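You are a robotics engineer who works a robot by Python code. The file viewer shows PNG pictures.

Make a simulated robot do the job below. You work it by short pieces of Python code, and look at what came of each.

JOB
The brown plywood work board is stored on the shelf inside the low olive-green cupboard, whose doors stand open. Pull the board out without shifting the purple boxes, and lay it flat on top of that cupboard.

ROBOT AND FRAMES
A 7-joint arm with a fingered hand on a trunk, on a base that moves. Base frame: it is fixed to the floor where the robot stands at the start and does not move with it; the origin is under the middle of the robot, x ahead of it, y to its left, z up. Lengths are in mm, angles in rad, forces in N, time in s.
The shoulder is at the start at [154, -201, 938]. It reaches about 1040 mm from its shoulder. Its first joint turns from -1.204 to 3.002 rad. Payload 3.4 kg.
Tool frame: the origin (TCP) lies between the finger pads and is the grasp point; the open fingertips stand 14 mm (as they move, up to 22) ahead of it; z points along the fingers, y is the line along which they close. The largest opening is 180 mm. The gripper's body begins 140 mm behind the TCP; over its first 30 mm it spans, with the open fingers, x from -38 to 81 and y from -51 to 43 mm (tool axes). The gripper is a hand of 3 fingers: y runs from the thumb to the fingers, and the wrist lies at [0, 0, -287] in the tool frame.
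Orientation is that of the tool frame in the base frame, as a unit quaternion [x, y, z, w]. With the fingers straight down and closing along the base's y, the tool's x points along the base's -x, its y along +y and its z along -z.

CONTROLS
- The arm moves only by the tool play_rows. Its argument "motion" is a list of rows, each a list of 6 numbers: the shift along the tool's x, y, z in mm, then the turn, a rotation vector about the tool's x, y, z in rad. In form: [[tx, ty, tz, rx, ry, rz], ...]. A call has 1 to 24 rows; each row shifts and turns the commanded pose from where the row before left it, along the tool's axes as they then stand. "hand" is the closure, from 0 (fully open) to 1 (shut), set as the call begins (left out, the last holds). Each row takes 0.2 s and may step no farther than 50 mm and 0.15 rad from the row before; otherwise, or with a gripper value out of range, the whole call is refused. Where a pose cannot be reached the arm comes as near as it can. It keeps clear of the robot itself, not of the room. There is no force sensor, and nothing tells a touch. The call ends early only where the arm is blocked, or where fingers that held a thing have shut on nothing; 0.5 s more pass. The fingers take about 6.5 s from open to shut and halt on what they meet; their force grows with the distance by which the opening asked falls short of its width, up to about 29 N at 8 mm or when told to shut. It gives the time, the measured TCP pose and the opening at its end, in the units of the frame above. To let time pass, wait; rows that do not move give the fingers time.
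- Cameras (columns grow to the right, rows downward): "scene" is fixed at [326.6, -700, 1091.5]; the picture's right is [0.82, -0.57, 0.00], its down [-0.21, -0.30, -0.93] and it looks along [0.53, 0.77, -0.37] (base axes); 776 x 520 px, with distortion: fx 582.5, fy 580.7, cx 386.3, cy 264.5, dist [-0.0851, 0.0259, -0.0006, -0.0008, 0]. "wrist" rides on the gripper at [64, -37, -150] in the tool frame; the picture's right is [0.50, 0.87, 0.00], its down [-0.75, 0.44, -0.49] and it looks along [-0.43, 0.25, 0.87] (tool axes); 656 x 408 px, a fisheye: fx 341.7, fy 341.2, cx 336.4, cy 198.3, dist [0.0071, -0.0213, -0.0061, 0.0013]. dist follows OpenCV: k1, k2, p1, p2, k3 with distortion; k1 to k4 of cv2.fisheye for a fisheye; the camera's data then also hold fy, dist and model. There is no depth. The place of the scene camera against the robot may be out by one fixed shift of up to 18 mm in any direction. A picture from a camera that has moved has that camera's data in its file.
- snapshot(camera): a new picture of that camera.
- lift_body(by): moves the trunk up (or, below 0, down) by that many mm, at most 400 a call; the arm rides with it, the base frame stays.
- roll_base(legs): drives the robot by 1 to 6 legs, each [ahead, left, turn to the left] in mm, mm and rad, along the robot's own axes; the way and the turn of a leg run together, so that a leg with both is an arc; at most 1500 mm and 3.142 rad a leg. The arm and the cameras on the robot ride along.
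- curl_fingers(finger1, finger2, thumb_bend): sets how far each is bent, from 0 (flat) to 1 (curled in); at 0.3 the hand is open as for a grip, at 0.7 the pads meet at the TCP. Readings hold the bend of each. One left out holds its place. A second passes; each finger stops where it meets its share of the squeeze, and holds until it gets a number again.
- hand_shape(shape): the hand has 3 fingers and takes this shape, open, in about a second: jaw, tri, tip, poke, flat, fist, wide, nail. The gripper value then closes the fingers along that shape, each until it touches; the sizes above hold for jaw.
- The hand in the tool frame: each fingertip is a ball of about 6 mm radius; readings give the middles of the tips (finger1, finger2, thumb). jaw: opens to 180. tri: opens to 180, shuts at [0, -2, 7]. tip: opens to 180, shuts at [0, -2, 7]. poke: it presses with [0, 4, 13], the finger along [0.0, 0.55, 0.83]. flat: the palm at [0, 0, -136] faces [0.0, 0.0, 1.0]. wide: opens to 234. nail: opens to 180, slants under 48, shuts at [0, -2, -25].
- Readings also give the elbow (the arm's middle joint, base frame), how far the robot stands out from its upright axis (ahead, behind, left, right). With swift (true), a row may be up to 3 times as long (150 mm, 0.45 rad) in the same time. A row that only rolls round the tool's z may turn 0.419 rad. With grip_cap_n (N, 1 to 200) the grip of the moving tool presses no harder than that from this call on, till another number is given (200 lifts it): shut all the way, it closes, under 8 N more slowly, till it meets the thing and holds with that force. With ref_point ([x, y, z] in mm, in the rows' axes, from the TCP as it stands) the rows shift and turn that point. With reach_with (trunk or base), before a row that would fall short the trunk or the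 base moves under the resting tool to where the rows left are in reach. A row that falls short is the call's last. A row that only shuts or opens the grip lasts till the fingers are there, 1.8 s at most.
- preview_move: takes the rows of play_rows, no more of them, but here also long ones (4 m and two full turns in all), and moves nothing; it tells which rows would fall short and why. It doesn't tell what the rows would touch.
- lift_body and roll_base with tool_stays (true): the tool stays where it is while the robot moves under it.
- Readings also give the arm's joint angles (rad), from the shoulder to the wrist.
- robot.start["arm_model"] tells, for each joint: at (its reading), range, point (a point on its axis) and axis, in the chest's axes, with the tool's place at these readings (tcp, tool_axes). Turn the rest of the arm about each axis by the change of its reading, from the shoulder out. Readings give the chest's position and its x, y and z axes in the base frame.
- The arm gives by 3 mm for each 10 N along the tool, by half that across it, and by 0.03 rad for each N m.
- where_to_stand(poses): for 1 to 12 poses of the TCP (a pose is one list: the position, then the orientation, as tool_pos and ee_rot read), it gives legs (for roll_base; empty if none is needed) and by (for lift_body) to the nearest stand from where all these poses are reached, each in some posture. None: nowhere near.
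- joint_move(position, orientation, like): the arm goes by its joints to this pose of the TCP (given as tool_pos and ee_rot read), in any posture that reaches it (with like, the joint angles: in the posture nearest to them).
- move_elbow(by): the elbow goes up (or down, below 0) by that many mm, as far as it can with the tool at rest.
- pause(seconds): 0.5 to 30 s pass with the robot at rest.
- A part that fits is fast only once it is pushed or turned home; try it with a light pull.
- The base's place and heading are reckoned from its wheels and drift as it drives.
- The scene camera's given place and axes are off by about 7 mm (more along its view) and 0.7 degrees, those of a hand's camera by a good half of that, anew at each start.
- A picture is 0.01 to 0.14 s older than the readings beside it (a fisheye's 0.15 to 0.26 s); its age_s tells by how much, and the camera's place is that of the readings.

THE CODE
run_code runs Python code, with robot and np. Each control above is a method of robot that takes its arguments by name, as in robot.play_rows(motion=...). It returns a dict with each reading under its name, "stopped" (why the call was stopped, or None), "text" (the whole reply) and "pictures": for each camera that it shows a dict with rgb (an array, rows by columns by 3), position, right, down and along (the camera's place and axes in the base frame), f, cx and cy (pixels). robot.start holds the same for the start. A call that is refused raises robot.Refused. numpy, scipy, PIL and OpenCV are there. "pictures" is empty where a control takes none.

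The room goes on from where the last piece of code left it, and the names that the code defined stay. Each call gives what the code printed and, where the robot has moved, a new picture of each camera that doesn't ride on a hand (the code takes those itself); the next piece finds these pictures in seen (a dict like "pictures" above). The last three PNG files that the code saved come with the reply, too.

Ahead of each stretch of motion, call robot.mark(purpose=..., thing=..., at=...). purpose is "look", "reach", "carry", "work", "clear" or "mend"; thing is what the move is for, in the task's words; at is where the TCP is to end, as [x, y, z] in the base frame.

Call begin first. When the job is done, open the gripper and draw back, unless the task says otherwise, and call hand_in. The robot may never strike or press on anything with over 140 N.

Request:
begin()

```text
The code runs in /workdir/runs/start0.
clock: 0.0
tool_pos: [330.9, 272.9, 1084.2]
ee_rot: [0.0, 1.0, 0.0, -0.002]
opening: 179.9
shape: jaw
bend: [0.3, 0.3, 0.3]
fingertips: [[83.6, 47.5, 7.0], [-81.9, 47.9, 8.1], [0.6, -95.5, 7.1]]
joint angles: [2.834, -0.349, -0.902, 1.285, 2.253, -2.009, 0.476]
elbow: [387.0, -46.8, 1204.6]
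trunk travel left (down, up): [-54.0, 489.0]
robot x, y, heading: [0.6, 2.2, -0.0]
stands out: [505.0, 255.0, 331.0, 277.0]
chest position: [140.6, 0.2, 946.0]
chest axes: [[0.889, 0.0001, -0.4579], [0.0, 1.0, 0.0002], [0.4579, -0.0002, 0.889]]
at 0 s; pictures: scene
```

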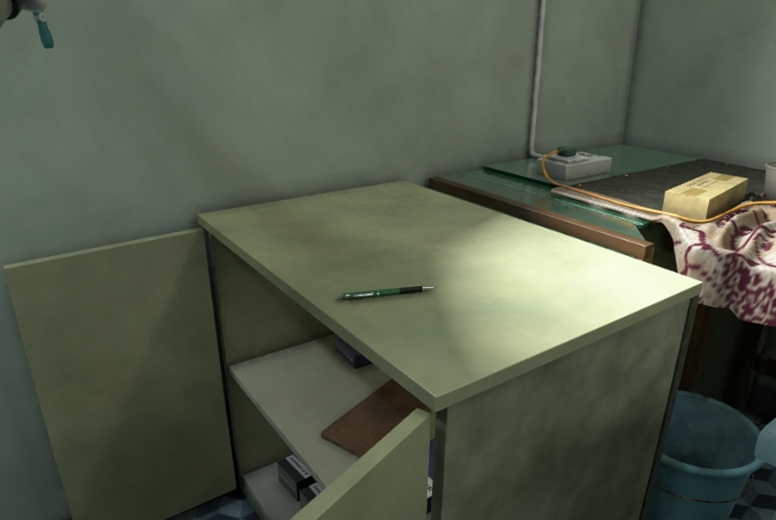

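```python
import json
from PIL import Image
print({k:v for k,v in robot.start.items() if k not in('pictures',)})
s=robot.snapshot(camera='scene'); w=robot.snapshot(camera='wrist')
S=s['pictures']['scene']; W=w['pictures']['wrist']
for P in (S,W): print({k:v for k,v in P.items() if k!='rgb'})
Image.fromarray(S['rgb']).resize((1552,1040),Image.LANCZOS).save('s0.png')
Image.fromarray(W['rgb']).resize((1312,816),Image.LANCZOS).save('w0.png')
```

```text
{'stopped': None, 'text': 'clock: 0.0\ntool_pos: [330.9, 272.9, 1084.2]\nee_rot: [0.0, 1.0, 0.0, -0.002]\nopening: 179.9\nshape: jaw\nbend: [0.3, 0.3, 0.3]\nfingertips: [[83.6, 47.5, 7.0], [-81.9, 47.9, 8.1], [0.6, -95.5, 7.1]]\njoint angles: [2.834, -0.349, -0.902, 1.285, 2.253, -2.009, 0.476]\nelbow: [387.0, -46.8, 1204.6]\ntrunk travel left (down, up): [-54.0, 489.0]\nrobot x, y, heading: [0.6, 2.2, -0.0]\nstands out: [505.0, 255.0, 331.0, 277.0]\nchest position: [140.6, 0.2, 946.0]\nchest axes: [[0.889, 0.0001, -0.4579], [0.0, 1.0, 0.0002], [0.4579, -0.0002, 0.889]]', 'clock': 0.0, 'tool_pos': [330.9, 272.9, 1084.2], 'ee_rot': [0.0, 1.0, 0.0, -0.002], 'opening': 179.9, 'shape': 'jaw', 'bend': [0.3, 0.3, 0.3], 'fingertips': [[83.6, 47.5, 7.0], [-81.9, 47.9, 8.1], [0.6, -95.5, 7.1]], 'joint angles': [2.834, -0.349, -0.902, 1.285, 2.253, -2.009, 0.476], 'elbow': [387.0, -46.8, 1204.6], 'trunk travel left (down, up)': [-54.0, 489.0], 'robot x, y, heading': [0.6, 2.2, -0.0], 'stands out': [505.0, 255.0, 331.0, 277.0], 'chest position': [140.6, 0.2, 946.0], 'chest axes': [[0.889, 0.0001, -0.4579], [0.0, 1.0, 0.0002], [0.4579, -0.0002, 0.889]], 'arm_model': {'at': [2.83476, -0.34819, -0.90321, 1.28421, 2.25287, -2.00905, 0.47647], 'range': [[-1.15192, 2.96706], [-0.40143, 2.56563], [-2.56563, 2.56563], [0.03491, 2.51327], [-2.86234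, 2.86234], [-2.00713, 2.00713], [-3.00197, 3.00197]], 'point': [[15.3, -125.9, -0.9], [15.3, -200.8, -0.9], [47.5, -161.4, 102.7], [101.3, -45.8, 342.1], [51.8, 49.5, 391.4], [-32.2, 274.3, 463.2], [-6.8, 274.3, 414.4]], 'axis': [[-0.0001, -1.0, 0.0002], [0.9548, -0.0001, -0.2973], [0.2795, 0.3413, 0.8974], [-0.687, -0.5819, 0.4353], [-0.5644, 0.8046, 0.1847], [0.7884, 0.459, 0.4096], [0.4612, -0.0003, -0.8873]], 'slides': [False, False, False, False, False, False, False], 'tcp': [100.3, 274.2, 208.3], 'tool_axes': [[-0.8873, -0.0003, -0.4612], [-0.0002, 1.0, -0.0004], [0.4612, -0.0003, -0.8873]]}}
{'position': array([ 326.6, -700. , 1091.5]), 'right': array([ 0.8246, -0.5657,  0.    ]), 'down': array([-0.2085, -0.3039, -0.9296]), 'along': array([ 0.5259,  0.7666, -0.3685]), 'f': 582.5, 'cx': 386.3, 'cy': 264.5, 'fy': 580.7, 'dist': array([-0.0851,  0.0259, -0.0006, -0.0008,  0.    ]), 'model': 'radial', 'age_s': 0.034}
{'position': array([ 267.9,  237. , 1234.1]), 'right': array([-5.003e-01,  8.659e-01,  4.000e-04]), 'down': array([0.7541, 0.4354, 0.4918]), 'along': array([ 0.4257,  0.2464, -0.8707]), 'f': 341.7, 'cx': 336.4, 'cy': 198.3, 'fy': 341.2, 'dist': array([ 0.0071, -0.0213, -0.0061,  0.0013]), 'model': 'fisheye', 'age_s': 0.241}
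at 0 s; pictures: s0.png, w0.png
```

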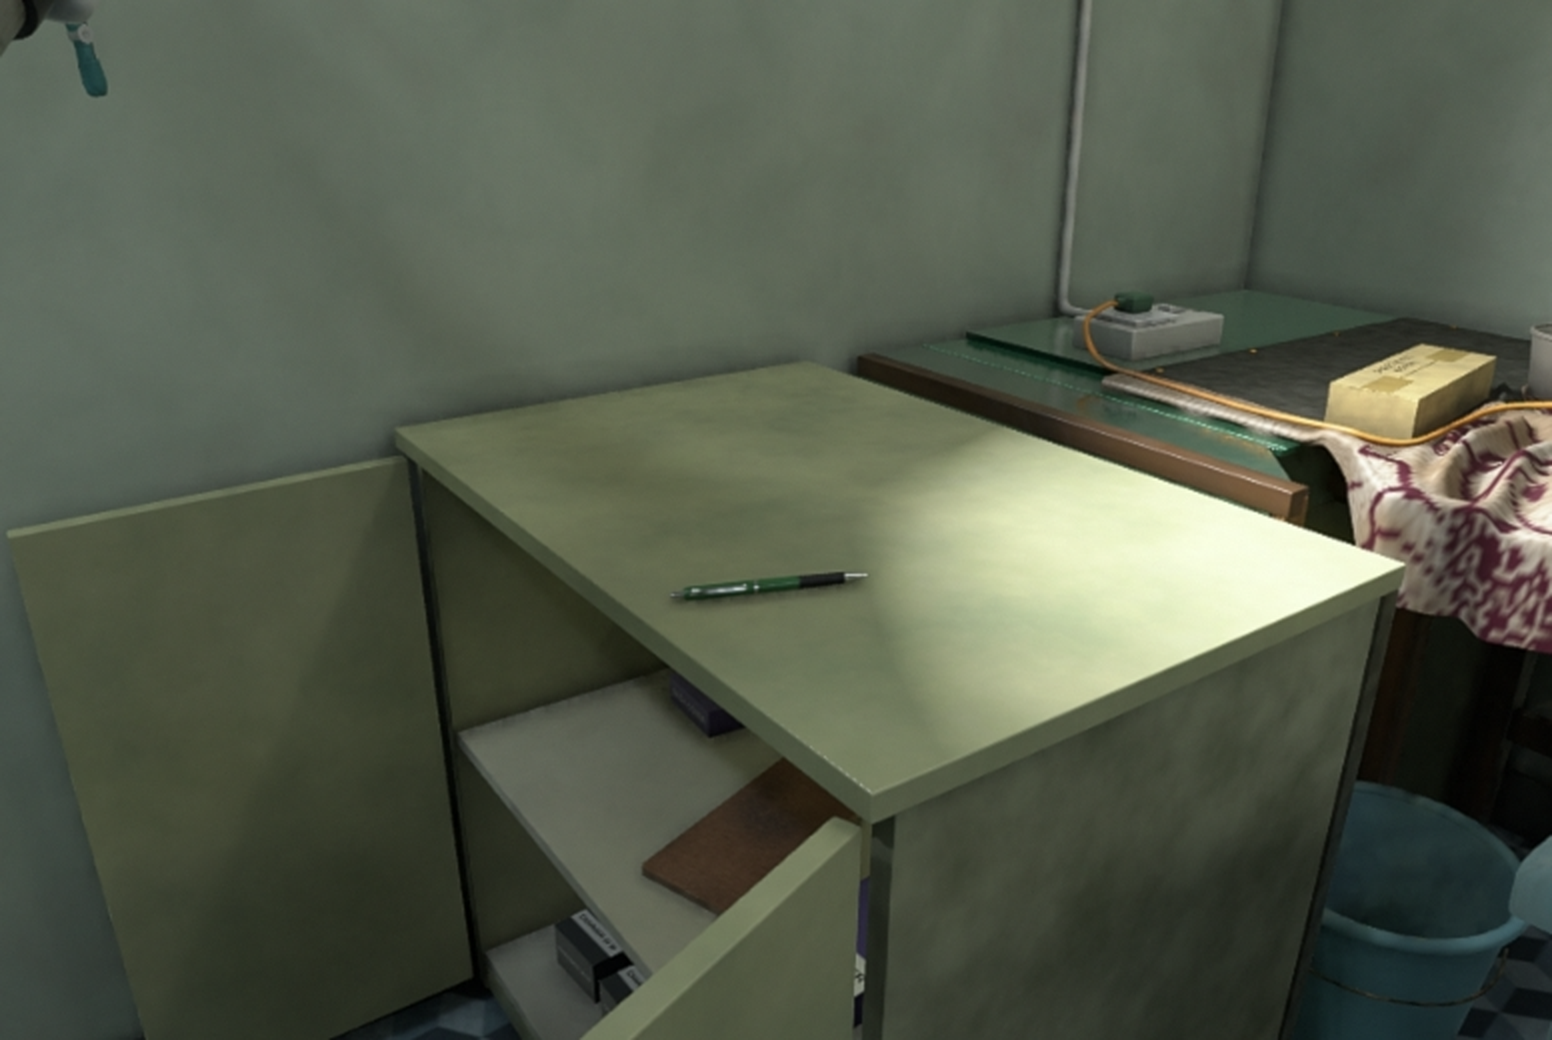

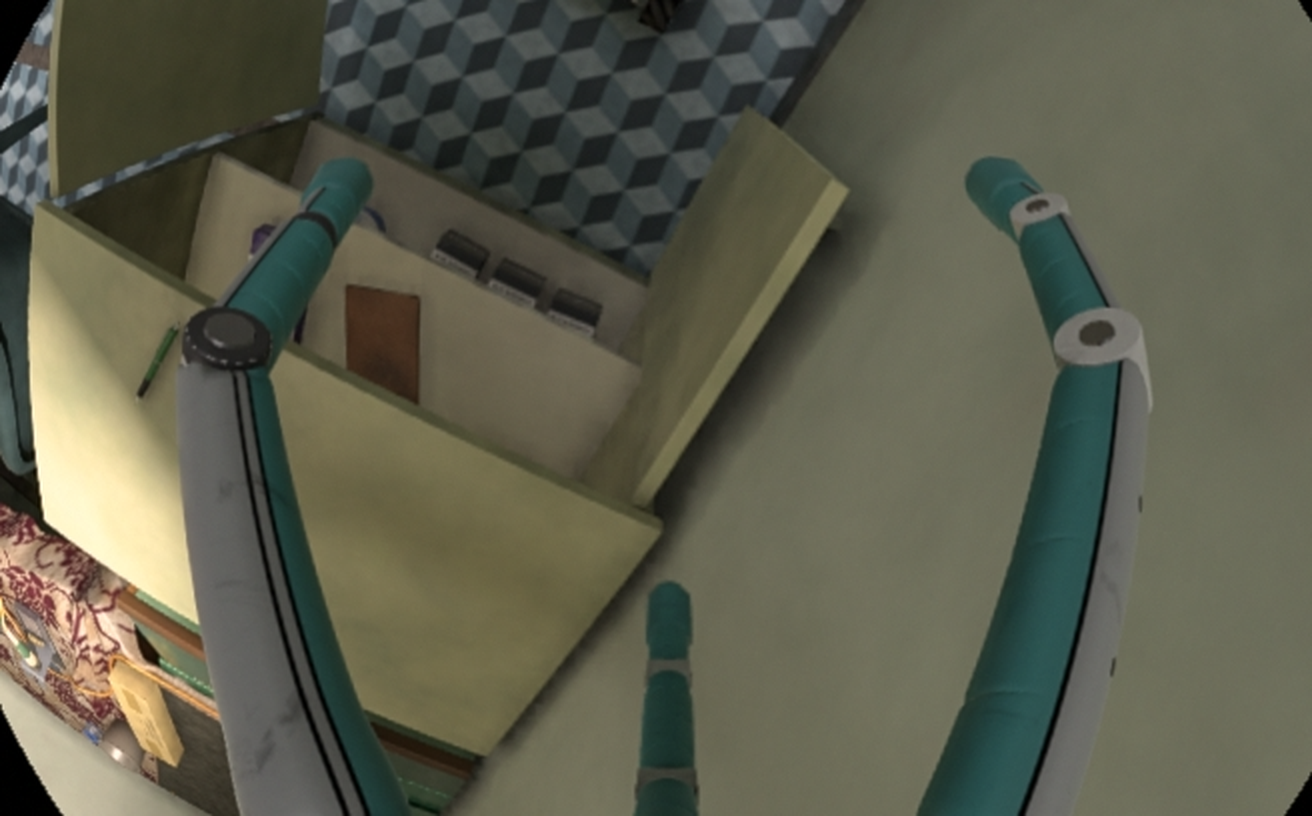

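```python
import cv2
from scipy.spatial.transform import Rotation as R
np.set_printoptions(precision=3,suppress=True,linewidth=150)
def K(P): return np.array([[P['f'],0,P['cx']],[0,P['fy'],P['cy']],[0,0,1.]])
def Rc(P): return np.array([P['right'],P['down'],P['along']]).T
def ray(P,u,v):
    p=np.array([[[u,v]]],float)
    if P['model']=='fisheye': n=cv2.fisheye.undistortPoints(p,K(P),np.array(P['dist'],float))[0,0]
    else: n=cv2.undistortPoints(p,K(P),np.array(P['dist'],float))[0,0]
    d=Rc(P)@np.array([n[0],n[1],1]); return np.array(P['position'],float),d/np.linalg.norm(d)
def proj(P,X):
    X=np.atleast_2d(np.array(X,float)); c=(X-P['position'])@Rc(P)
    if P['model']=='fisheye':
        r=np.hypot(c[:,0],c[:,1]); th=np.arctan2(r,c[:,2]); k=P['dist']
        td=th*(1+k[0]*th**2+k[1]*th**4+k[2]*th**6+k[3]*th**8)
        return np.c_[P['cx']+P['f']*td*c[:,0]/r,P['cy']+P['fy']*td*c[:,1]/r]
    return cv2.projectPoints(c,np.zeros(3),np.zeros(3),K(P),np.array(P['dist'],float))[0][:,0]
def tri(*obs):
    A=np.zeros((3,3));b=np.zeros(3);rs=[ray(*o) for o in obs]
    for o,d in rs:
        M=np.eye(3)-np.outer(d,d);A+=M;b+=M@o
    X=np.linalg.solve(A,b)
    return X,[round(float(np.linalg.norm(np.cross(X-o,d))),1) for o,d in rs]
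def onpl(P,u,v,val,ax=2):
    o,d=ray(P,u,v); return o+d*(val-o[ax])/d[ax]
def crop(P,x0,y0,x1,y1,sc,name,gam=1.0,grid=0):
    im=(255*(P['rgb'][y0:y1,x0:x1]/255.)**gam).astype(np.uint8)
    im=cv2.resize(im,None,fx=sc,fy=sc,interpolation=cv2.INTER_CUBIC)
    if grid:
        for x in range((x0//grid+1)*grid,x1,grid):
            X=int((x-x0+.5)*sc); cv2.line(im,(X,0),(X,10),(255,255,0),1); cv2.putText(im,str(x),(X-12,22),0,.4,(255,255,0))
        for y in range((y0//grid+1)*grid,y1,grid):
            Y=int((y-y0+.5)*sc); cv2.line(im,(0,Y),(10,Y),(255,255,0),1); cv2.putText(im,str(y),(12,Y+4),0,.4,(255,255,0))
    Image.fromarray(im).save(name)
h=lambda u,v:((u+.5)/2-.5,(v+.5)/2-.5)
S0,W0=S,W
for n,a,b in [('top FL',(396,430),(662,523)),('top FR',(872,797),(36,205)),('top BL',(812,362),(486,757)),('top BR',(1405,565),(45,520)),
 ('board FL',(643,865),(420,296)),('shelf FL',(459,734),(641,368)),('pen a',(672,597),(178,325)),('pen b',(868,575),(137,400)),('Ldoor tip',(8,532),(848,188)),('low shelf FL',(485,952),(648,285))]:
    print(n,*tri((S,*h(*a)),(W,*h(*b))))
crop(S,200,300,480,520,5,'a.png',.7,20); crop(W,70,40,350,260,5,'b.png',.7,20)
```

```text
top FL [636.433 432.666 751.818] [10.2, 10.2]
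top FR [ 647.173 -315.983  742.362] [5.2, 5.2]
top BL [1162.016  440.345  746.66 ] [9.1, 9.1]
top BR [1158.663 -321.107  743.918] [8.6, 8.6]
board FL [718.66   95.148 402.594] [8.0, 8.0]
shelf FL [661.396 411.053 405.066] [5.1, 5.1]
pen a [673.508 -66.425 752.721] [5.3, 5.3]
pen b [ 801.68  -115.98   750.823] [9.8, 9.8]
Ldoor tip [292.189 401.174 736.171] [1.7, 1.7]
low shelf FL [655.722 406.281  99.717] [7.0, 7.0]
at 0 s; pictures: a.png, b.png
```

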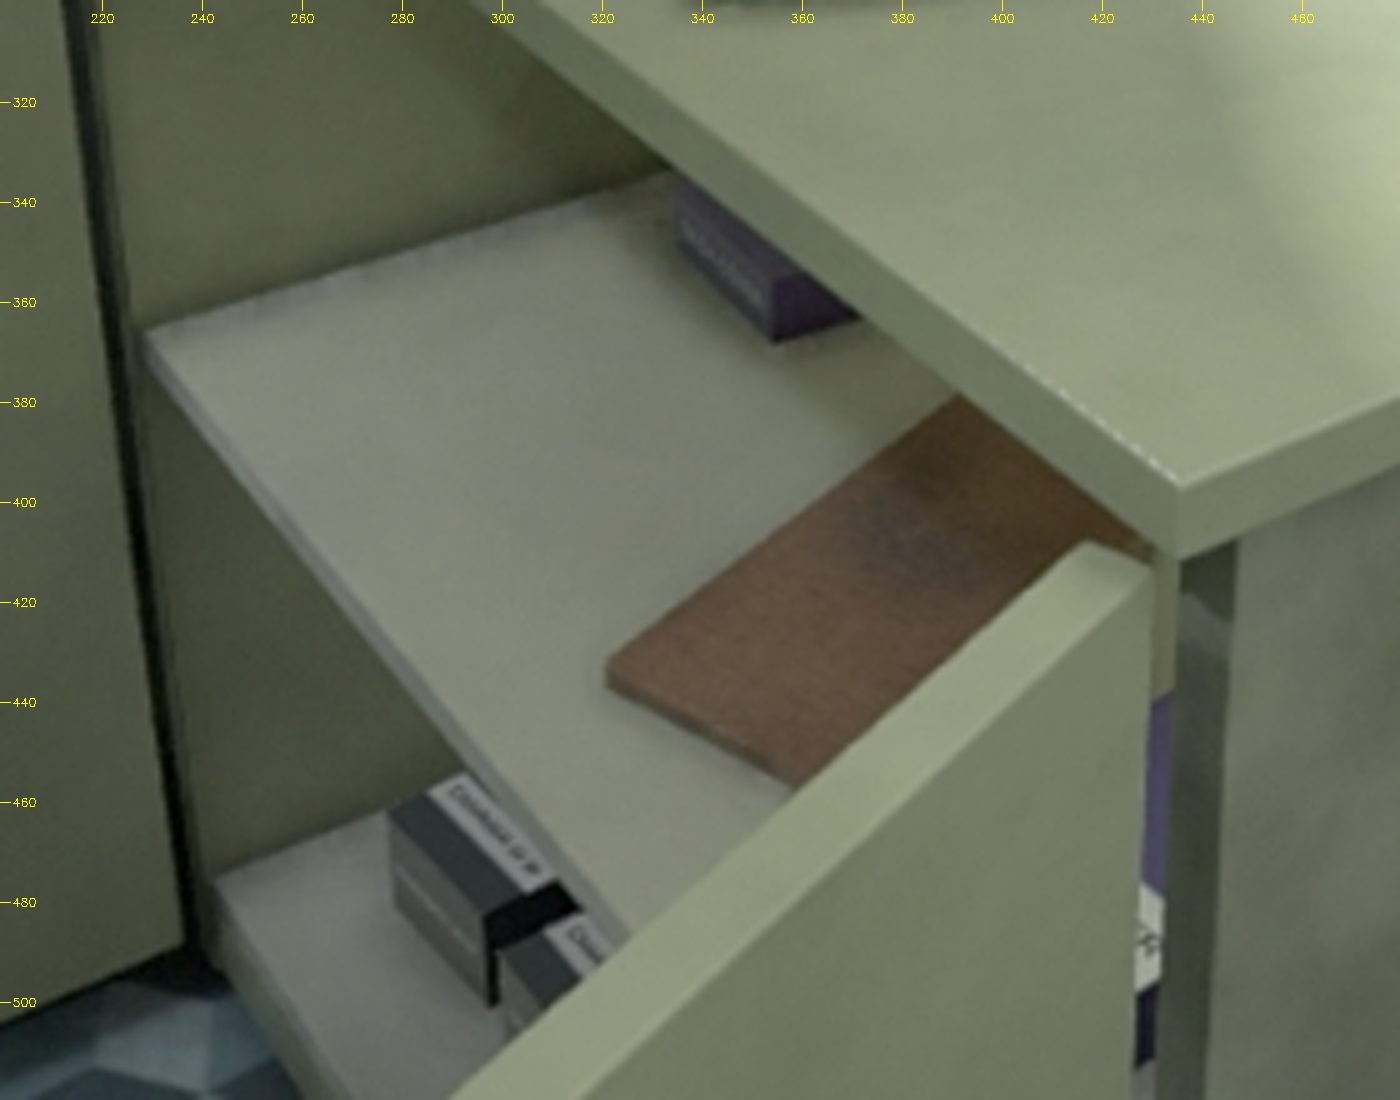

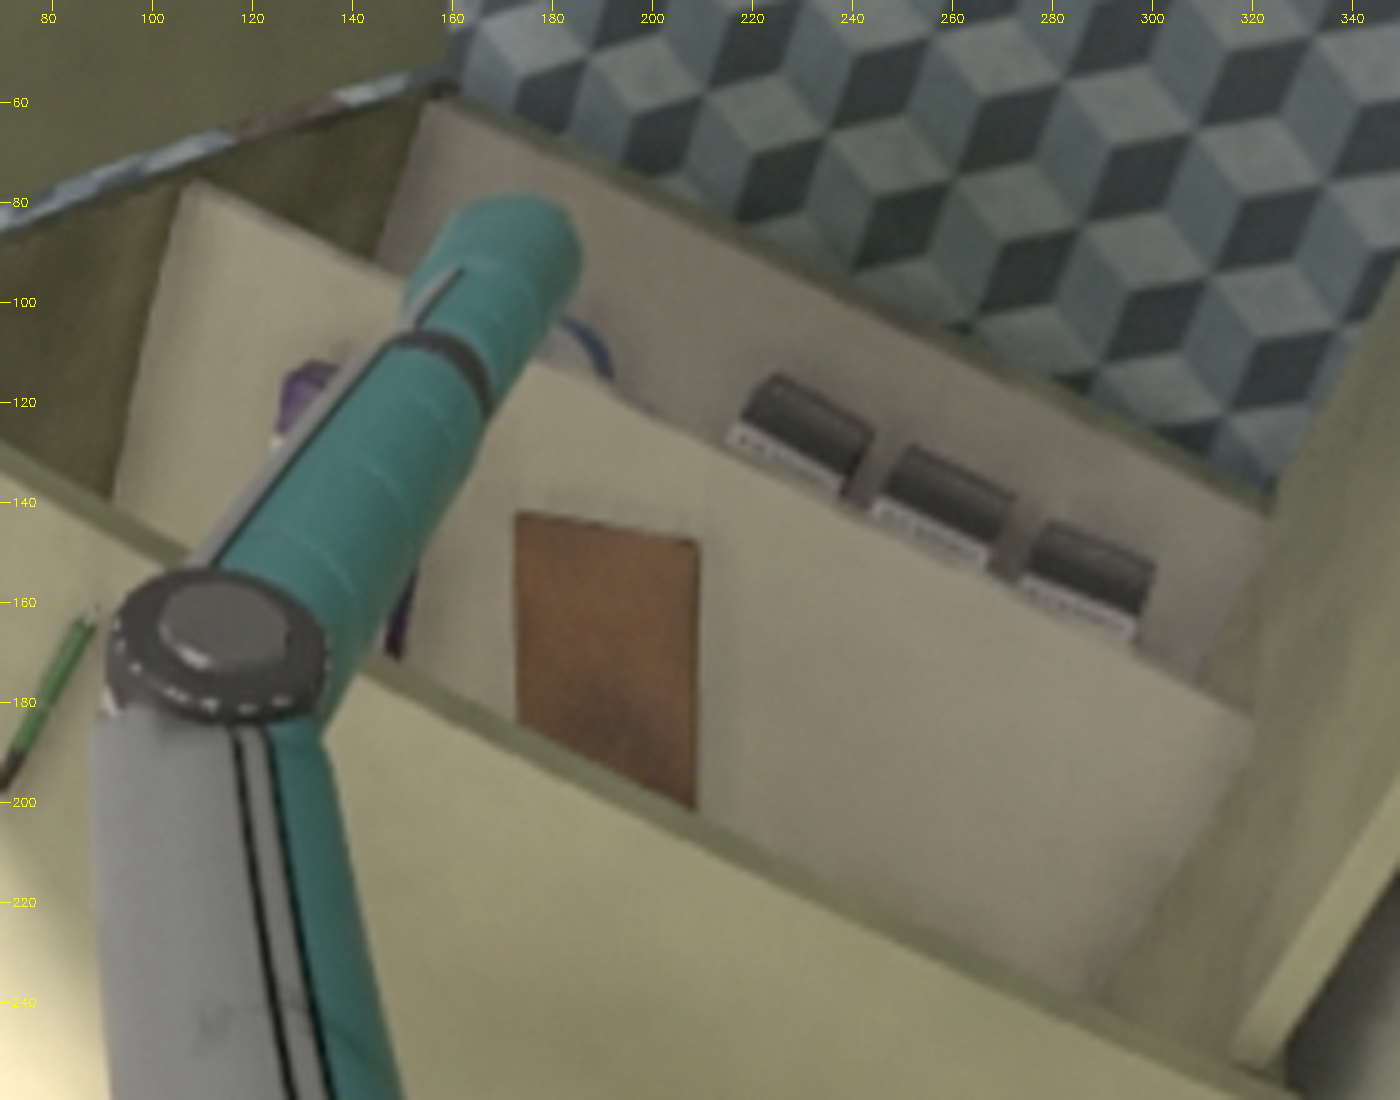

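```python
for n,P,u,v in [('S FL',S,321,432),('S left edge',S,391,378.5),('S front edge',S,360,455),('W FL',W,209,148.5),('W FR',W,172.5,142.5),('W left',W,208.5,201),('W right',W,173,184)]:
    print(n,onpl(P,u,v,410))
print('shelf W',onpl(W,320,183.5,402),onpl(W,107,77,402),'S',onpl(S,229,366,402),onpl(S,326,488,402))
print('purple left',onpl(S,355,368,402),onpl(S,335,348,402),onpl(S,372,363,402))
print('purple right',onpl(W,133,112,402),onpl(W,150,171,402),onpl(W,153,155,402),onpl(S,427,513,402))
print('R door top',onpl(S,417,408,725),onpl(S,429,413,725),onpl(S,290,519,725),onpl(S,315,519,725),onpl(W,28,98,725),onpl(W,28,0,725))
print('wheel',onpl(W,328,10,30))
print(proj(W,[[300,0,400],[250,0,400],[300,-100,400],[350,0,600],[300,0,200],[250,0,200]]))
AM=robot.start['arm_model']
def chest(st): return np.array(st['chest position']),np.array(st['chest axes']).T
def fk(q,st):
    Rr=np.eye(3);t=np.zeros(3);pts=[]
    for i in range(7):
        p=np.array(AM['point'][i]);a=np.array(AM['axis'][i]);a=a/np.linalg.norm(a)
        pts.append(Rr@p+t)
        Ri=R.from_rotvec(a*(q[i]-AM['at'][i])).as_matrix()
        t=Rr@(p-Ri@p)+t;Rr=Rr@Ri
    c,C=chest(st)
    return C@(Rr@np.array(AM['tcp'])+t)+c, C@Rr@np.array(AM['tool_axes']).T, [C@p+c for p in pts]
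st=robot.start
print(fk(st['joint angles'],st))
def ori(yaw,pitch,roll=0):
    y,p=np.radians([yaw,pitch])
    z=np.array([np.cos(y)*np.cos(p),np.sin(y)*np.cos(p),-np.sin(p)]);x=np.array([np.sin(y),-np.cos(y),0])
    return R.from_matrix(np.array([x,np.cross(z,x),z]).T)*R.from_rotvec([0,0,np.radians(roll)])
for poses in ([[600,20,520,*ori(20,35).as_quat()],[790,60,410,*ori(20,35).as_quat()]],[[640,20,405,*ori(20,0).as_quat()]],[[520,0,405,*ori(20,0).as_quat()]],[[380,0,430,*ori(20,0).as_quat()]],[[620,150,760,*ori(10,0).as_quat()]],[[480,150,760,*ori(10,0).as_quat()]]):
    print(robot.where_to_stand(poses=[list(map(float,p)) for p in poses])['text'])
```

```text
S FL [723.512  91.56  410.   ]
S left edge [933.807 167.376 410.   ]
S front edge [749.046  -3.174 410.   ]
W FL [708.797  96.153 410.   ]
W FR [743.49   -9.088 410.   ]
W left [865.335 151.497 410.   ]
W right [868.311  31.945 410.   ]
shelf W [656.853 410.375 402.   ] [ 657.62  -281.464  402.   ] S [669.299 422.811 402.   ] [664.254 -33.114 402.   ]
purple left [899.381 257.74  402.   ] [907.086 360.252 402.   ] [942.177 254.243 402.   ]
purple right [ 718.897 -160.136  402.   ] [870.759 -53.415 402.   ] [815.058 -58.158 402.   ] [ 767.148 -170.045  402.   ]
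R door top [ 643.121 -295.94   725.   ] [ 648.067 -310.098  725.   ] [ 464.137 -360.434  725.   ] [ 481.155 -371.806  725.   ] [ 629.53  -292.766  725.   ] [ 431.025 -374.521  725.   ]
wheel [242.287 190.337  30.   ]
[[242.443  -8.801]
 [252.327 -26.695]
 [208.066 -23.203]
 [202.932   7.414]
 [260.099  -3.627]
 [268.231 -18.1  ]]
(array([ 324.504,  274.499, 1085.07 ]), array([[-1.   , -0.003,  0.003],
       [-0.003,  1.   , -0.   ],
       [-0.003, -0.   , -1.   ]]), [array([ 153.79 , -125.698,  938.169]), array([ 153.79 , -200.598,  938.154]), array([ 229.89 , -161.128, 1015.437]), array([ 387.401,  -45.395, 1203.493]), array([ 365.833,   49.856, 1270.011]), array([ 323.671,  274.566, 1372.349]), array([ 323.86 ,  274.572, 1317.335])])
legs: []
by: 0.0
legs: []
by: 0.0
legs: []
by: 0.0
legs: [[0.0, 75.0, 0.0]]
by: 0.0
legs: []
by: 0.0
legs: []
by: 0.0
at 0 s; pictures: scene
```

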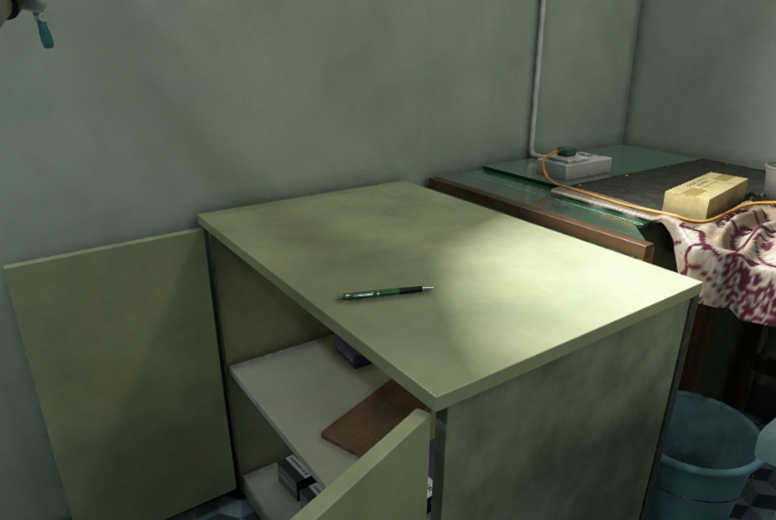

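```python
from scipy.optimize import least_squares
from scipy.spatial.transform import Slerp
from scipy.interpolate import CubicSpline
LO,HI=np.array(AM['range']).T
def ik(p,rot,q0,st,wq=3.0,elb=None):
    q0=np.clip(q0,LO+1e-3,HI-1e-3)
    def f(q):
        t,Rm,pts=fk(q,st)
        return np.r_[t-p,300*R.from_matrix(Rm@rot.as_matrix().T).as_rotvec(),wq*(q-q0)]
    r=least_squares(f,q0,bounds=(LO,HI)); return r.x,np.linalg.norm(r.fun[:6])
def rows_from(p0,r0,poses):
    rows=[]
    for p,r in poses:
        rows.append([*map(float,r0.inv().apply(np.array(p)-p0)),*map(float,(r0.inv()*r).as_rotvec())]);p0,r0=np.array(p,float),r
    return rows
def pose(st): return np.array(st['tool_pos'],float),R.from_quat(st['ee_rot'])
def bez(ctrl,t):
    c=[np.array(x,float) for x in ctrl]
    while len(c)>1: c=[a*(1-t)+b*t for a,b in zip(c,c[1:])]
    return c[0]
def curve(ctrl,r0,r1,n,ease=0.5):
    sl=Slerp([0,1],R.concatenate([r0,r1]));out=[]
    for i in range(1,n+1):
        t=i/n;t=(1-ease)*t+ease*(3*t*t-2*t**3);t=min(t,1)
        out.append((bez(ctrl,t),sl(t)))
    return out
def chk(rows):
    a=np.array(rows);return len(rows),np.linalg.norm(a[:,:3],axis=1).max().round(1),np.linalg.norm(a[:,3:],axis=1).max().round(3)
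p0,r0=pose(st)
ps=curve([p0,[520,130,850],[590,10,540]],r0,ori(19,35),20)
rows=rows_from(p0,r0,ps);print(chk(rows))
print(robot.preview_move(motion=rows)['text'])
q=np.array(st['joint angles'])
for p,r in ps:
    q,e=ik(p,r,q,st);pts=fk(q,st)[2];print(p.round(),q.round(2),round(e,1),pts[3].round(),pts[5].round())
print()
rng=np.random.default_rng(0)
for p,r in [([590,10,540],ori(19,35)),([790,60,420],ori(19,35)),([640,10,405],ori(19,0)),([530,-25,405],ori(19,0))]:
    sols=[]
    for k in range(25):
        q,e=ik(np.array(p),r,rng.uniform(LO,HI),st,1)
        if e<1: sols.append(q)
    for q in sorted(sols,key=lambda q:q[0]): print(q.round(2),fk(q,st)[2][3].round())
    print()
```

```text
(20, np.float64(41.0), np.float64(0.129))
would fall short: row 14, 15, 16, 17, 18, 19, 20 (row 14: joint 4, 6 at its end (1 is at the shoulder); short by 33.0 mm and 0.105 rad; another posture of the arm reaches the last pose; with reach_with the robot looks for a place from which the rows are in reach)
fingertips at the last pose, as now bent (base frame): [[597.0, -75.0, 498.0], [543.0, 82.0, 498.0], [648.0, 31.0, 616.0]]
[ 342.  265. 1071.] [ 2.8  -0.32 -0.93  1.34  2.24 -2.01  0.42] 0.0 [ 400.  -54. 1197.] [ 335.  270. 1358.]
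[ 355.  255. 1054.] [ 2.76 -0.3  -0.96  1.41  2.21 -2.01  0.37] 0.0 [ 412.  -61. 1189.] [ 338.  266. 1341.]
[ 369.  243. 1034.] [ 2.72 -0.28 -0.98  1.5   2.17 -2.01  0.32] 0.0 [ 425.  -70. 1180.] [ 342.  260. 1319.]
[ 386.  230. 1011.] [ 2.67 -0.25 -1.02  1.59  2.13 -2.    0.25] 0.0 [ 439.  -79. 1168.] [ 344.  253. 1295.]
[403. 216. 986.] [ 2.62 -0.22 -1.05  1.7   2.08 -2.    0.18] 0.0 [ 454.  -90. 1155.] [ 346.  243. 1266.]
[421. 201. 958.] [ 2.57 -0.18 -1.1   1.81  2.01 -1.99  0.11] 0.0 [ 468. -103. 1140.] [ 347.  232. 1234.]
[438. 185. 929.] [ 2.52 -0.14 -1.15  1.93  1.94 -1.98  0.03] 0.0 [ 482. -117. 1124.] [ 347.  218. 1199.]
[456. 169. 897.] [ 2.47 -0.1  -1.21  2.04  1.85 -1.96 -0.05] 0.0 [ 494. -132. 1107.] [ 347.  202. 1161.]
[474. 152. 865.] [ 2.42 -0.06 -1.28  2.16  1.74 -1.94 -0.13] 0.0 [ 505. -148. 1089.] [ 347.  183. 1121.]
[490. 136. 831.] [ 2.38 -0.01 -1.38  2.27  1.61 -1.91 -0.21] 0.0 [ 515. -166. 1071.] [ 346.  162. 1078.]
[506. 119. 797.] [ 2.34  0.04 -1.49  2.37  1.46 -1.88 -0.29] 0.0 [ 522. -185. 1054.] [ 346.  138. 1034.]
[521. 103. 762.] [ 2.31  0.09 -1.63  2.46  1.27 -1.84 -0.36] 0.0 [ 527. -203. 1038.] [346. 114. 990.]
[534.  88. 728.] [ 2.1   0.15 -1.7   2.51  1.   -1.95 -0.52] 0.4 [ 539. -225.  959.] [347.  88. 946.]
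[546.  73. 695.] [ 1.91  0.21 -1.77  2.51  0.69 -2.01 -0.74] 6.6 [ 533. -250.  883.] [352.  69. 902.]
[557.  60. 663.] [ 1.69  0.31 -1.81  2.51  0.35 -2.01 -1.02] 2.3 [ 504. -289.  803.] [352.  38. 860.]
[566.  47. 632.] [ 1.7   0.4  -1.95  2.5   0.18 -1.87 -1.09] 0.0 [ 494. -324.  805.] [353.  11. 822.]
[574.  36. 604.] [ 1.7   0.48 -2.07  2.47  0.03 -1.74 -1.14] 0.0 [ 484. -352.  806.] [357. -12. 786.]
[581.  25. 579.] [ 1.7   0.53 -2.17  2.42 -0.1  -1.62 -1.17] 0.0 [ 473. -374.  807.] [360. -33. 754.]
[586.  17. 558.] [ 1.7   0.58 -2.24  2.37 -0.2  -1.52 -1.19] 0.0 [ 464. -390.  808.] [364. -52. 727.]
[590.  10. 540.] [ 1.7   0.61 -2.29  2.32 -0.28 -1.43 -1.2 ] 0.0 [ 458. -401.  809.] [367. -67. 705.]

[-0.01 -0.4  -0.47  2.31 -0.32 -1.02  2.83] [ 19. -37. 616.]
[ 0.04 -0.27 -0.53  2.31 -0.35 -1.04  3.  ] [ 25. -84. 594.]
[ 0.04 -0.27 -0.53  2.31 -0.35 -1.04  3.  ] [ 25. -84. 594.]
[ 0.36  0.33 -0.88  2.29 -0.43 -1.17 -2.5 ] [ 133. -302.  566.]
[ 0.41  0.39 -0.94  2.29 -0.43 -1.19 -2.42] [ 151. -323.  572.]

[ 0.53 -0.4  -0.22  1.52 -0.24 -0.71  2.98] [207. -44. 589.]
[ 0.53 -0.4  -0.22  1.52 -0.24 -0.71  2.98] [207. -44. 589.]
[ 0.53 -0.39 -0.24  1.51 -0.25 -0.71  3.  ] [207. -48. 587.]
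[ 0.53 -0.39 -0.24  1.51 -0.25 -0.71  3.  ] [207. -48. 587.]
[ 0.7   0.08 -0.76  1.51 -0.28 -0.76 -2.52] [ 263. -210.  568.]
[ 1.69  0.34 -2.25  1.53 -0.18 -0.88 -1.03] [ 496. -304.  792.]

[ 0.1  -0.4   0.16  1.71  1.7  -0.61  1.04] [ 54. -55. 595.]
[ 0.1  -0.4   0.16  1.71  1.7  -0.61  1.04] [ 54. -55. 595.]
[ 0.11 -0.22 -0.21  1.42 -0.46  0.45 -3.  ] [  53. -111.  576.]
[ 0.11 -0.22 -0.21  1.42 -0.46  0.45 -3.  ] [  53. -111.  576.]
[ 0.12 -0.05 -0.13  1.66  2.35 -0.33  0.67] [  52. -177.  566.]
[ 0.12 -0.11 -0.35  1.5  -0.08  0.37  3.  ] [  52. -149.  569.]
[ 0.17  0.08 -0.23  1.57  2.86 -0.32  0.27] [  70. -223.  562.]
[ 0.23  0.22 -0.65  1.69  1.1   0.39  2.1 ] [  90. -265.  563.]
[ 0.27  0.27 -0.71  1.7   1.22  0.45  2.03] [ 104. -285.  565.]
[ 0.3   0.26 -0.52  1.41 -2.61 -0.47 -0.34] [ 116. -286.  563.]
[ 0.33  0.3  -0.59  1.39 -2.49 -0.51 -0.42] [ 127. -296.  565.]
[ 0.35  0.32 -0.65  1.37 -2.4  -0.55 -0.47] [ 136. -304.  567.]
[ 0.38  0.38 -0.87  1.71  1.42  0.59  1.95] [ 140. -321.  571.]
[ 0.66  0.52 -1.27  1.71  1.68  0.9   1.94] [ 229. -366.  597.]
[ 0.74  0.5  -1.38  1.31 -1.68 -0.97 -0.73] [ 253. -359.  600.]
[ 0.8   0.51 -1.48  1.31 -1.61 -1.02 -0.74] [ 269. -361.  606.]
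[ 0.82  0.54 -1.49  1.71  1.78  1.05  1.97] [ 274. -372.  614.]
[ 0.87  0.51 -1.6   1.31 -1.53 -1.09 -0.74] [ 288. -362.  614.]
[ 1.22  0.42 -2.22  1.33 -1.11 -1.43 -0.65] [ 387. -333.  661.]
[ 1.4   0.27 -2.57  1.36 -0.84 -1.63 -0.53] [ 437. -288.  691.]

[-0.16 -0.34  0.17  1.85  1.91 -0.7   0.93] [-35. -79. 624.]
[-0.14 -0.16 -0.21  1.58 -0.46  0.56 -3.  ] [ -38. -134.  610.]
[-0.13 -0.3  -0.04  1.53 -0.77  0.68 -2.79] [-29. -86. 618.]
[-0.12 -0.4   0.1   1.5  -0.96  0.78 -2.69] [-17. -53. 625.]
[-0.12 -0.4   0.1   1.5  -0.96  0.78 -2.69] [-17. -53. 625.]
[-0.09  0.12 -0.17  1.72  2.86 -0.44  0.26] [ -24. -243.  598.]
[ 0.21  0.51 -0.81  1.51 -2.22 -0.76 -0.59] [  86. -367.  597.]
[ 0.33  0.57 -1.01  1.49 -2.04 -0.88 -0.68] [ 122. -385.  600.]
[ 0.33  0.57 -1.01  1.49 -2.04 -0.88 -0.68] [ 122. -385.  600.]
[ 0.39  0.59 -1.12  1.48 -1.95 -0.94 -0.72] [ 142. -392.  603.]
[ 0.59  0.63 -1.44  1.47 -1.74 -1.12 -0.77] [ 197. -403.  612.]
[ 0.67  0.64 -1.56  1.47 -1.66 -1.19 -0.78] [ 219. -403.  616.]
[ 0.7   0.67 -1.61  1.86  1.65  1.21  1.97] [ 226. -413.  624.]
[ 0.76  0.63 -1.7   1.46 -1.58 -1.27 -0.78] [ 244. -402.  621.]
[ 0.81  0.62 -1.78  1.46 -1.53 -1.31 -0.78] [ 258. -400.  624.]
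[ 0.91  0.6  -1.94  1.47 -1.44 -1.4  -0.77] [ 285. -394.  631.]
[ 1.01  0.57 -2.1   1.47 -1.34 -1.49 -0.76] [ 313. -384.  638.]
[ 1.08  0.53 -2.22  1.47 -1.26 -1.57 -0.74] [ 335. -373.  644.]
[ 1.2   0.44 -2.43  1.49 -1.11 -1.7  -0.68] [ 372. -347.  655.]
[ 1.26  0.38 -2.57  1.5  -1.   -1.79 -0.64] [ 394. -326.  663.]
at 0 s; pictures: scene
```

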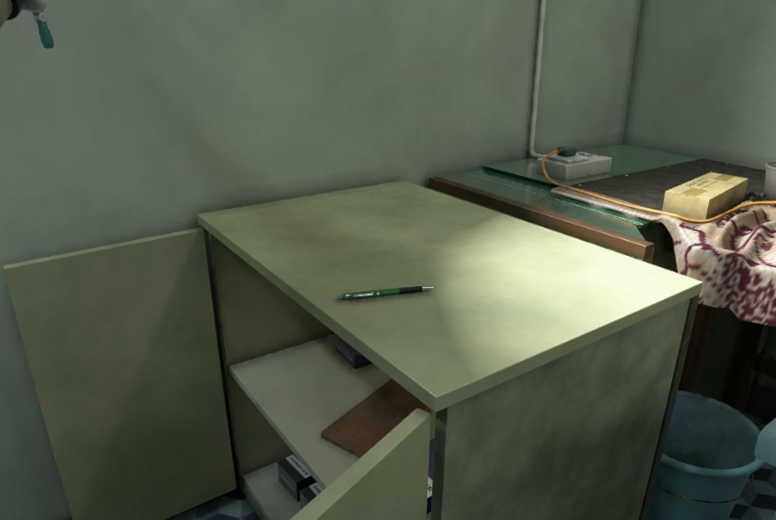

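```python
def dbox(p,lo,hi):
    d=np.maximum(np.maximum(np.array(lo)-p,p-np.array(hi)),0);return np.linalg.norm(d,axis=-1)
def ddoor(p,a,b):
    a,b=np.array(a,float),np.array(b,float);t=np.clip((p[:,:2]-a)@(b-a)/((b-a)@(b-a)),0,1)
    dxy=np.maximum(np.linalg.norm(p[:,:2]-a-t[:,None]*(b-a),axis=1)-10,0);return np.hypot(dxy,np.maximum(p[:,2]-730,0))
def body(q,st,fr=96):
    t,Rm,pts=fk(q,st);B=[];r=[]
    for a,b,rad in((pts[1],pts[3],60),(pts[3],pts[5],55),(pts[5],t-140*Rm[:,2],55)):
        for s in np.linspace(0,1,7):B.append(a+(b-a)*s);r.append(rad)
    for d in([.866,.5],[-.866,.5],[0,-1]):
        for rr,z in((fr,7),(max(fr-10,55),-55)):B.append(t+Rm@[d[0]*rr,d[1]*rr,z]);r.append(10)
    B.append(t+Rm@[64,-37,-150]);r.append(25)
    return np.array(B),np.array(r)
def clear(q,st,fr=96):
    B,r=body(q,st,fr)
    return dict(top=(dbox(B,[638,-322,722],[1160,440,750])-r).min(),shelf=(dbox(B,[657,-300,382],[1160,420,402])-r).min(),rd=(ddoor(B,[635,-300],[305,-432])-r).min(),ld=(ddoor(B,[635,420],[288,395])-r).min(),wall=(450-B[:,1]-r).min())
q0=np.array(st['joint angles'])
def simj(qa,qb,st,verbose=False):
    a,b=fk(qa,st)[0],fk(qb,st)[0];dev=0;cl={}
    for s in np.linspace(0,1,15):
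        q=qa+(qb-qa)*s;t,Rm,pts=fk(q,st);u=np.clip((t-a)@(b-a)/((b-a)@(b-a)),0,1);dev=max(dev,np.linalg.norm(t-a-u*(b-a)))
        c=clear(q,st)
        for k in c: cl[k]=round(min(cl.get(k,1e9),c[k]))
        if verbose: print(t.round(),Rm[:,2].round(2),'elb',pts[3].round(),'wr',pts[5].round())
    return round(dev),cl
for p,yw,pt in [([590,10,540],19,35),([590,60,520],19,35),([570,100,520],19,45),([570,150,600],30,35)]:
    for like in ([0.36,0.33,-0.88,2.29,-0.43,-1.17,-2.5],[0.7,0.3,-1.3,2.29,-0.43,-1.17,-2.1],[0.5,0.33,-1.0,2.0,2.7,1.17,0.64]):
        q,e=ik(np.array(p),ori(yw,pt),like,st);print(p,yw,pt,q.round(2),round(e,1),simj(q0,q,st))
q,e=ik(np.array([590,60,520]),ori(19,35),[0.7,0.3,-1.3,2.29,-0.43,-1.17,-2.1],st);simj(q0,q,st,True)
print(robot.preview_move(motion=rows[:3]))
```

```text
[590, 10, 540] 19 35 [ 0.36  0.33 -0.88  2.29 -0.43 -1.17 -2.5 ] 0.0 (273, {'top': -55, 'shelf': 82, 'rd': 87, 'ld': 148, 'wall': 62})
[590, 10, 540] 19 35 [ 0.65  0.57 -1.19  2.29 -0.42 -1.26 -2.11] 0.0 (279, {'top': -55, 'shelf': 84, 'rd': 4, 'ld': 195, 'wall': 96})
[590, 10, 540] 19 35 [ 0.55  0.51 -0.82  2.39  2.86  1.27  0.72] 34.2 (287, {'top': -10, 'shelf': 106, 'rd': 27, 'ld': 173, 'wall': 19})
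[590, 60, 520] 19 35 [ 0.37  0.22 -0.95  2.17 -0.52 -1.15 -2.47] 0.0 (273, {'top': -55, 'shelf': 65, 'rd': 112, 'ld': 125, 'wall': 50})
[590, 60, 520] 19 35 [ 0.67  0.44 -1.25  2.17 -0.48 -1.27 -2.1 ] 0.0 (276, {'top': -55, 'shelf': 67, 'rd': 42, 'ld': 173, 'wall': 89})
[590, 60, 520] 19 35 [ 0.44  0.29 -0.72  2.29  2.86  1.21  0.51] 17.6 (300, {'top': -9, 'shelf': 90, 'rd': 88, 'ld': 160, 'wall': 3})
[570, 100, 520] 19 45 [ 0.45  0.07 -1.01  2.15 -0.45 -1.44 -2.55] 0.0 (241, {'top': -37, 'shelf': 92, 'rd': 143, 'ld': 65, 'wall': 46})
[570, 100, 520] 19 45 [ 0.73  0.27 -1.26  2.17 -0.31 -1.53 -2.2 ] 0.0 (239, {'top': -47, 'shelf': 93, 'rd': 83, 'ld': 123, 'wall': 86})
[570, 100, 520] 19 45 [ 0.12 -0.3  -0.4   2.28  2.86  1.25 -0.22] 2.1 (344, {'top': -10, 'shelf': 109, 'rd': 218, 'ld': 189, 'wall': -19})
[570, 150, 600] 30 35 [ 0.53  0.08 -1.08  2.25 -0.4  -1.37 -2.64] 0.0 (208, {'top': -10, 'shelf': 148, 'rd': 139, 'ld': 44, 'wall': 37})
[570, 150, 600] 30 35 [ 0.82  0.27 -1.32  2.27 -0.31 -1.45 -2.29] 0.0 (214, {'top': -10, 'shelf': 148, 'rd': 77, 'ld': 91, 'wall': 77})
[570, 150, 600] 30 35 [ 0.16 -0.31 -0.54  2.35  2.86  1.24 -0.29] 24.6 (293, {'top': 16, 'shelf': 168, 'rd': 221, 'ld': 138, 'wall': -23})
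[ 325.  274. 1085.] [ 0. -0. -1.] elb [ 387.  -45. 1203.] wr [ 324.  275. 1372.]
[ 404.  285. 1068.] [ 0.03  0.12 -0.99] elb [ 432.  -65. 1169.] wr [ 394.  251. 1353.]
[ 481.  288. 1042.] [ 0.08  0.21 -0.97] elb [ 471.  -85. 1126.] wr [ 458.  227. 1322.]
[ 555.  285. 1006.] [ 0.14  0.29 -0.95] elb [ 502. -105. 1076.] wr [ 515.  202. 1278.]
[621. 275. 962.] [ 0.21  0.34 -0.92] elb [ 524. -126. 1021.] wr [ 561.  178. 1226.]
[677. 259. 911.] [ 0.28  0.37 -0.89] elb [ 535. -147.  962.] wr [ 596.  154. 1166.]
[721. 239. 855.] [ 0.36  0.37 -0.86] elb [ 537. -168.  902.] wr [ 618.  131. 1100.]
[750. 214. 796.] [ 0.43  0.37 -0.82] elb [ 528. -190.  842.] wr [ 626.  109. 1032.]
[765. 188. 737.] [ 0.5   0.35 -0.79] elb [ 508. -211.  785.] wr [621.  88. 965.]
[765. 161. 681.] [ 0.56  0.32 -0.76] elb [ 479. -232.  732.] wr [603.  68. 899.]
[752. 136. 631.] [ 0.62  0.3  -0.73] elb [ 441. -253.  686.] wr [574.  50. 839.]
[725. 112. 588.] [ 0.67  0.28 -0.69] elb [ 396. -275.  647.] wr [533.  32. 786.]
[688.  91. 554.] [ 0.71  0.26 -0.65] elb [ 345. -295.  617.] wr [484.  15. 741.]
[642.  74. 531.] [ 0.75  0.26 -0.61] elb [ 291. -316.  596.] wr [428.  -1. 707.]
[590.  60. 520.] [ 0.77  0.27 -0.57] elb [ 234. -336.  586.] wr [367. -17. 685.]
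{'stopped': None, 'text': 'every row is in reach\nfingertips at the last pose, as now bent (base frame): [[279.0, 275.0, 1016.0], [442.0, 306.0, 1031.0], [386.0, 150.0, 1035.0]]', 'every row is in reach': '', 'fingertips at the last pose, as now bent (base frame)': [[279.0, 275.0, 1016.0], [442.0, 306.0, 1031.0], [386.0, 150.0, 1035.0]], 'pictures': {}}
at 0 s; pictures: scene
```

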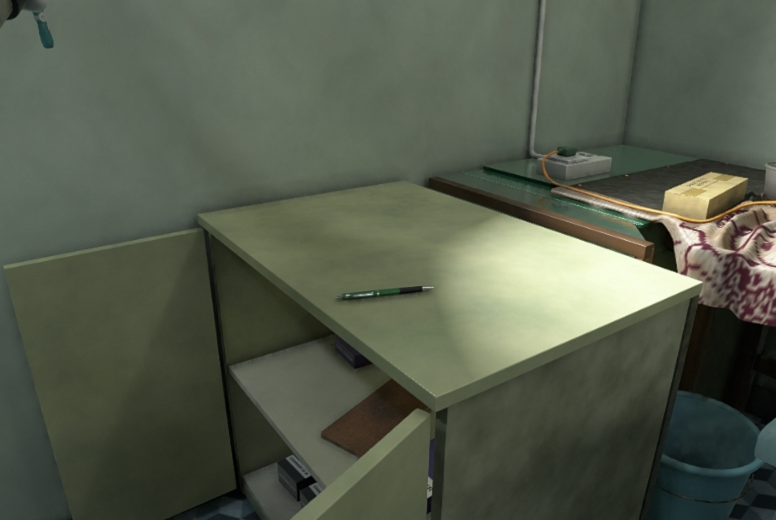

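```python
def simrows(ps,st,fr=96,every=2):
    q=np.array(st['joint angles'])
    for i,(p,r) in enumerate(ps):
        q,e=ik(p,r,q,st);pts=fk(q,st)[2]
        if i%every==every-1 or i==len(ps)-1: print(i+1,p.round(),q.round(2),round(e,1),'elb',pts[3].round(),'wr',pts[5].round(),{k:round(v) for k,v in clear(q,st,fr).items()})
    return q
for ctrl,o in [([p0,[470,220,850],[540,130,550]],ori(19,45)),([p0,[450,240,850],[510,160,550]],ori(19,55)),([p0,[480,230,800],[570,70,520]],ori(15,40))]:
    ps=curve(ctrl,r0,o,20);rows=rows_from(p0,r0,ps);print(chk(rows))
    print(robot.preview_move(motion=rows)['text']);simrows(ps,st,60)
```

```text
(20, np.float64(37.0), np.float64(0.125))
every row is in reach
fingertips at the last pose, as now bent (base frame): [[540.0, 43.0, 512.0], [486.0, 200.0, 512.0], [609.0, 155.0, 614.0]]
2 [ 348.  266. 1054.] [ 2.77 -0.33 -0.95  1.38  2.2  -2.    0.37] 0.0 elb [ 408.  -51. 1188.] wr [ 335.  275. 1341.] {'top': 373, 'shelf': 675, 'rd': 278, 'ld': 318, 'wall': 120}
4 [ 372.  256. 1011.] [ 2.68 -0.31 -1.    1.52  2.12 -1.99  0.24] 0.0 elb [ 430.  -57. 1167.] wr [ 338.  275. 1296.] {'top': 331, 'shelf': 642, 'rd': 278, 'ld': 281, 'wall': 120}
6 [398. 243. 959.] [ 2.59 -0.28 -1.09  1.7   2.01 -1.97  0.09] 0.0 elb [ 454.  -67. 1140.] wr [ 338.  268. 1239.] {'top': 280, 'shelf': 587, 'rd': 278, 'ld': 237, 'wall': 127}
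8 [426. 228. 899.] [ 2.5  -0.24 -1.2   1.89  1.87 -1.92 -0.06] 0.0 elb [ 478.  -80. 1111.] wr [ 335.  254. 1170.] {'top': 226, 'shelf': 524, 'rd': 278, 'ld': 189, 'wall': 141}
10 [453. 211. 834.] [ 2.41 -0.19 -1.35  2.07  1.68 -1.86 -0.22] 0.0 elb [ 498.  -98. 1081.] wr [ 332.  231. 1094.] {'top': 162, 'shelf': 456, 'rd': 278, 'ld': 150, 'wall': 164}
12 [478. 192. 766.] [ 2.35 -0.13 -1.55  2.24  1.44 -1.77 -0.37] 0.0 elb [ 513. -118. 1053.] wr [ 331.  200. 1013.] {'top': 107, 'shelf': 387, 'rd': 278, 'ld': 139, 'wall': 188}
14 [499. 174. 700.] [ 2.3  -0.09 -1.79  2.35  1.15 -1.67 -0.49] 0.0 elb [ 524. -137. 1029.] wr [332. 163. 933.] {'top': 77, 'shelf': 316, 'rd': 274, 'ld': 158, 'wall': 209}
16 [517. 157. 640.] [ 2.26 -0.06 -2.05  2.4   0.84 -1.57 -0.57] 0.0 elb [ 530. -150. 1007.] wr [336. 125. 860.] {'top': 76, 'shelf': 250, 'rd': 263, 'ld': 180, 'wall': 230}
18 [531. 141. 588.] [ 2.22 -0.05 -2.29  2.38  0.56 -1.49 -0.63] 0.0 elb [ 535. -158.  985.] wr [342.  90. 798.] {'top': 105, 'shelf': 196, 'rd': 241, 'ld': 200, 'wall': 250}
20 [540. 130. 550.] [ 2.18 -0.04 -2.45  2.34  0.36 -1.44 -0.67] 0.0 elb [ 537. -163.  968.] wr [348.  64. 753.] {'top': 126, 'shelf': 158, 'rd': 223, 'ld': 216, 'wall': 266}
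(20, np.float64(36.0), np.float64(0.123))
every row is in reach
fingertips at the last pose, as now bent (base frame): [[504.0, 71.0, 518.0], [450.0, 228.0, 518.0], [588.0, 188.0, 601.0]]
2 [ 346.  268. 1054.] [ 2.76 -0.33 -0.94  1.38  2.2  -2.    0.37] 0.0 elb [ 408.  -50. 1186.] wr [ 336.  276. 1341.] {'top': 375, 'shelf': 675, 'rd': 278, 'ld': 318, 'wall': 119}
4 [ 366.  262. 1011.] [ 2.68 -0.32 -0.99  1.51  2.13 -1.98  0.24] 0.0 elb [ 431.  -54. 1164.] wr [ 339.  276. 1297.] {'top': 334, 'shelf': 643, 'rd': 278, 'ld': 280, 'wall': 119}
6 [388. 253. 959.] [ 2.58 -0.3  -1.07  1.67  2.02 -1.95  0.09] 0.0 elb [ 455.  -61. 1135.] wr [ 341.  272. 1242.] {'top': 287, 'shelf': 590, 'rd': 278, 'ld': 232, 'wall': 123}
8 [412. 242. 899.] [ 2.48 -0.26 -1.17  1.84  1.89 -1.91 -0.08] 0.0 elb [ 478.  -72. 1104.] wr [ 341.  262. 1176.] {'top': 233, 'shelf': 529, 'rd': 278, 'ld': 180, 'wall': 133}
10 [435. 228. 834.] [ 2.39 -0.22 -1.31  2.01  1.73 -1.85 -0.26] 0.0 elb [ 498.  -88. 1071.] wr [ 340.  244. 1104.] {'top': 172, 'shelf': 464, 'rd': 278, 'ld': 135, 'wall': 151}
12 [457. 214. 766.] [ 2.31 -0.16 -1.48  2.16  1.52 -1.76 -0.42] 0.0 elb [ 514. -107. 1040.] wr [ 340.  218. 1029.] {'top': 122, 'shelf': 398, 'rd': 278, 'ld': 116, 'wall': 167}
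14 [475. 198. 700.] [ 2.25 -0.11 -1.69  2.27  1.28 -1.66 -0.57] 0.0 elb [ 525. -126. 1014.] wr [341. 188. 954.] {'top': 97, 'shelf': 333, 'rd': 273, 'ld': 132, 'wall': 185}
16 [490. 183. 640.] [ 2.21 -0.07 -1.91  2.33  1.03 -1.55 -0.69] 0.0 elb [ 532. -142.  990.] wr [345. 157. 886.] {'top': 99, 'shelf': 273, 'rd': 254, 'ld': 152, 'wall': 204}
18 [502. 170. 588.] [ 2.17 -0.05 -2.1   2.33  0.79 -1.46 -0.78] 0.0 elb [ 536. -154.  970.] wr [349. 128. 828.] {'top': 123, 'shelf': 221, 'rd': 229, 'ld': 171, 'wall': 223}
20 [510. 160. 550.] [ 2.13 -0.03 -2.24  2.31  0.62 -1.39 -0.84] 0.0 elb [ 538. -162.  953.] wr [354. 106. 785.] {'top': 137, 'shelf': 185, 'rd': 211, 'ld': 185, 'wall': 238}
(20, np.float64(40.3), np.float64(0.123))
every row is in reach
fingertips at the last pose, as now bent (base frame): [[568.0, -16.0, 480.0], [525.0, 144.0, 480.0], [635.0, 88.0, 591.0]]
2 [ 350.  267. 1048.] [ 2.76 -0.33 -0.96  1.39  2.19 -2.    0.38] 0.0 elb [ 410.  -50. 1185.] wr [ 336.  277. 1335.] {'top': 368, 'shelf': 675, 'rd': 278, 'ld': 311, 'wall': 118}
4 [375. 257. 998.] [ 2.67 -0.31 -1.03  1.55  2.11 -1.98  0.26] 0.0 elb [ 433.  -55. 1162.] wr [ 338.  279. 1282.] {'top': 318, 'shelf': 628, 'rd': 278, 'ld': 267, 'wall': 116}
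6 [404. 243. 938.] [ 2.57 -0.28 -1.13  1.73  1.99 -1.95  0.12] 0.0 elb [ 458.  -65. 1134.] wr [ 339.  274. 1216.] {'top': 260, 'shelf': 564, 'rd': 278, 'ld': 219, 'wall': 121}
8 [435. 224. 871.] [ 2.48 -0.24 -1.27  1.92  1.83 -1.9  -0.02] 0.0 elb [ 481.  -79. 1104.] wr [ 337.  258. 1139.] {'top': 202, 'shelf': 494, 'rd': 278, 'ld': 170, 'wall': 137}
10 [465. 201. 801.] [ 2.41 -0.18 -1.45  2.11  1.62 -1.83 -0.16] 0.0 elb [ 500.  -99. 1075.] wr [ 335.  230. 1055.] {'top': 137, 'shelf': 420, 'rd': 278, 'ld': 143, 'wall': 165}
12 [494. 174. 731.] [ 2.35 -0.13 -1.68  2.27  1.36 -1.74 -0.28] 0.0 elb [ 515. -120. 1050.] wr [334. 191. 969.] {'top': 87, 'shelf': 346, 'rd': 278, 'ld': 156, 'wall': 204}
14 [520. 145. 665.] [ 2.31 -0.08 -1.96  2.37  1.03 -1.64 -0.37] 0.0 elb [ 524. -139. 1028.] wr [337. 144. 886.] {'top': 64, 'shelf': 274, 'rd': 273, 'ld': 188, 'wall': 237}
16 [541. 116. 605.] [ 2.27 -0.06 -2.26  2.4   0.69 -1.56 -0.42] 0.0 elb [ 531. -152. 1006.] wr [342.  95. 811.] {'top': 84, 'shelf': 207, 'rd': 261, 'ld': 221, 'wall': 270}
18 [558.  90. 556.] [ 2.23 -0.05 -2.5   2.37  0.39 -1.5  -0.45] 0.0 elb [ 535. -162.  983.] wr [350.  49. 749.] {'top': 111, 'shelf': 154, 'rd': 237, 'ld': 252, 'wall': 300}
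20 [570.  70. 520.] [ 2.05  0.1  -2.57  2.3   0.13 -1.52 -0.66] 0.0 elb [ 539. -220.  917.] wr [357.  13. 705.] {'top': 129, 'shelf': 116, 'rd': 152, 'ld': 276, 'wall': 323}
at 0 s; pictures: scene
```

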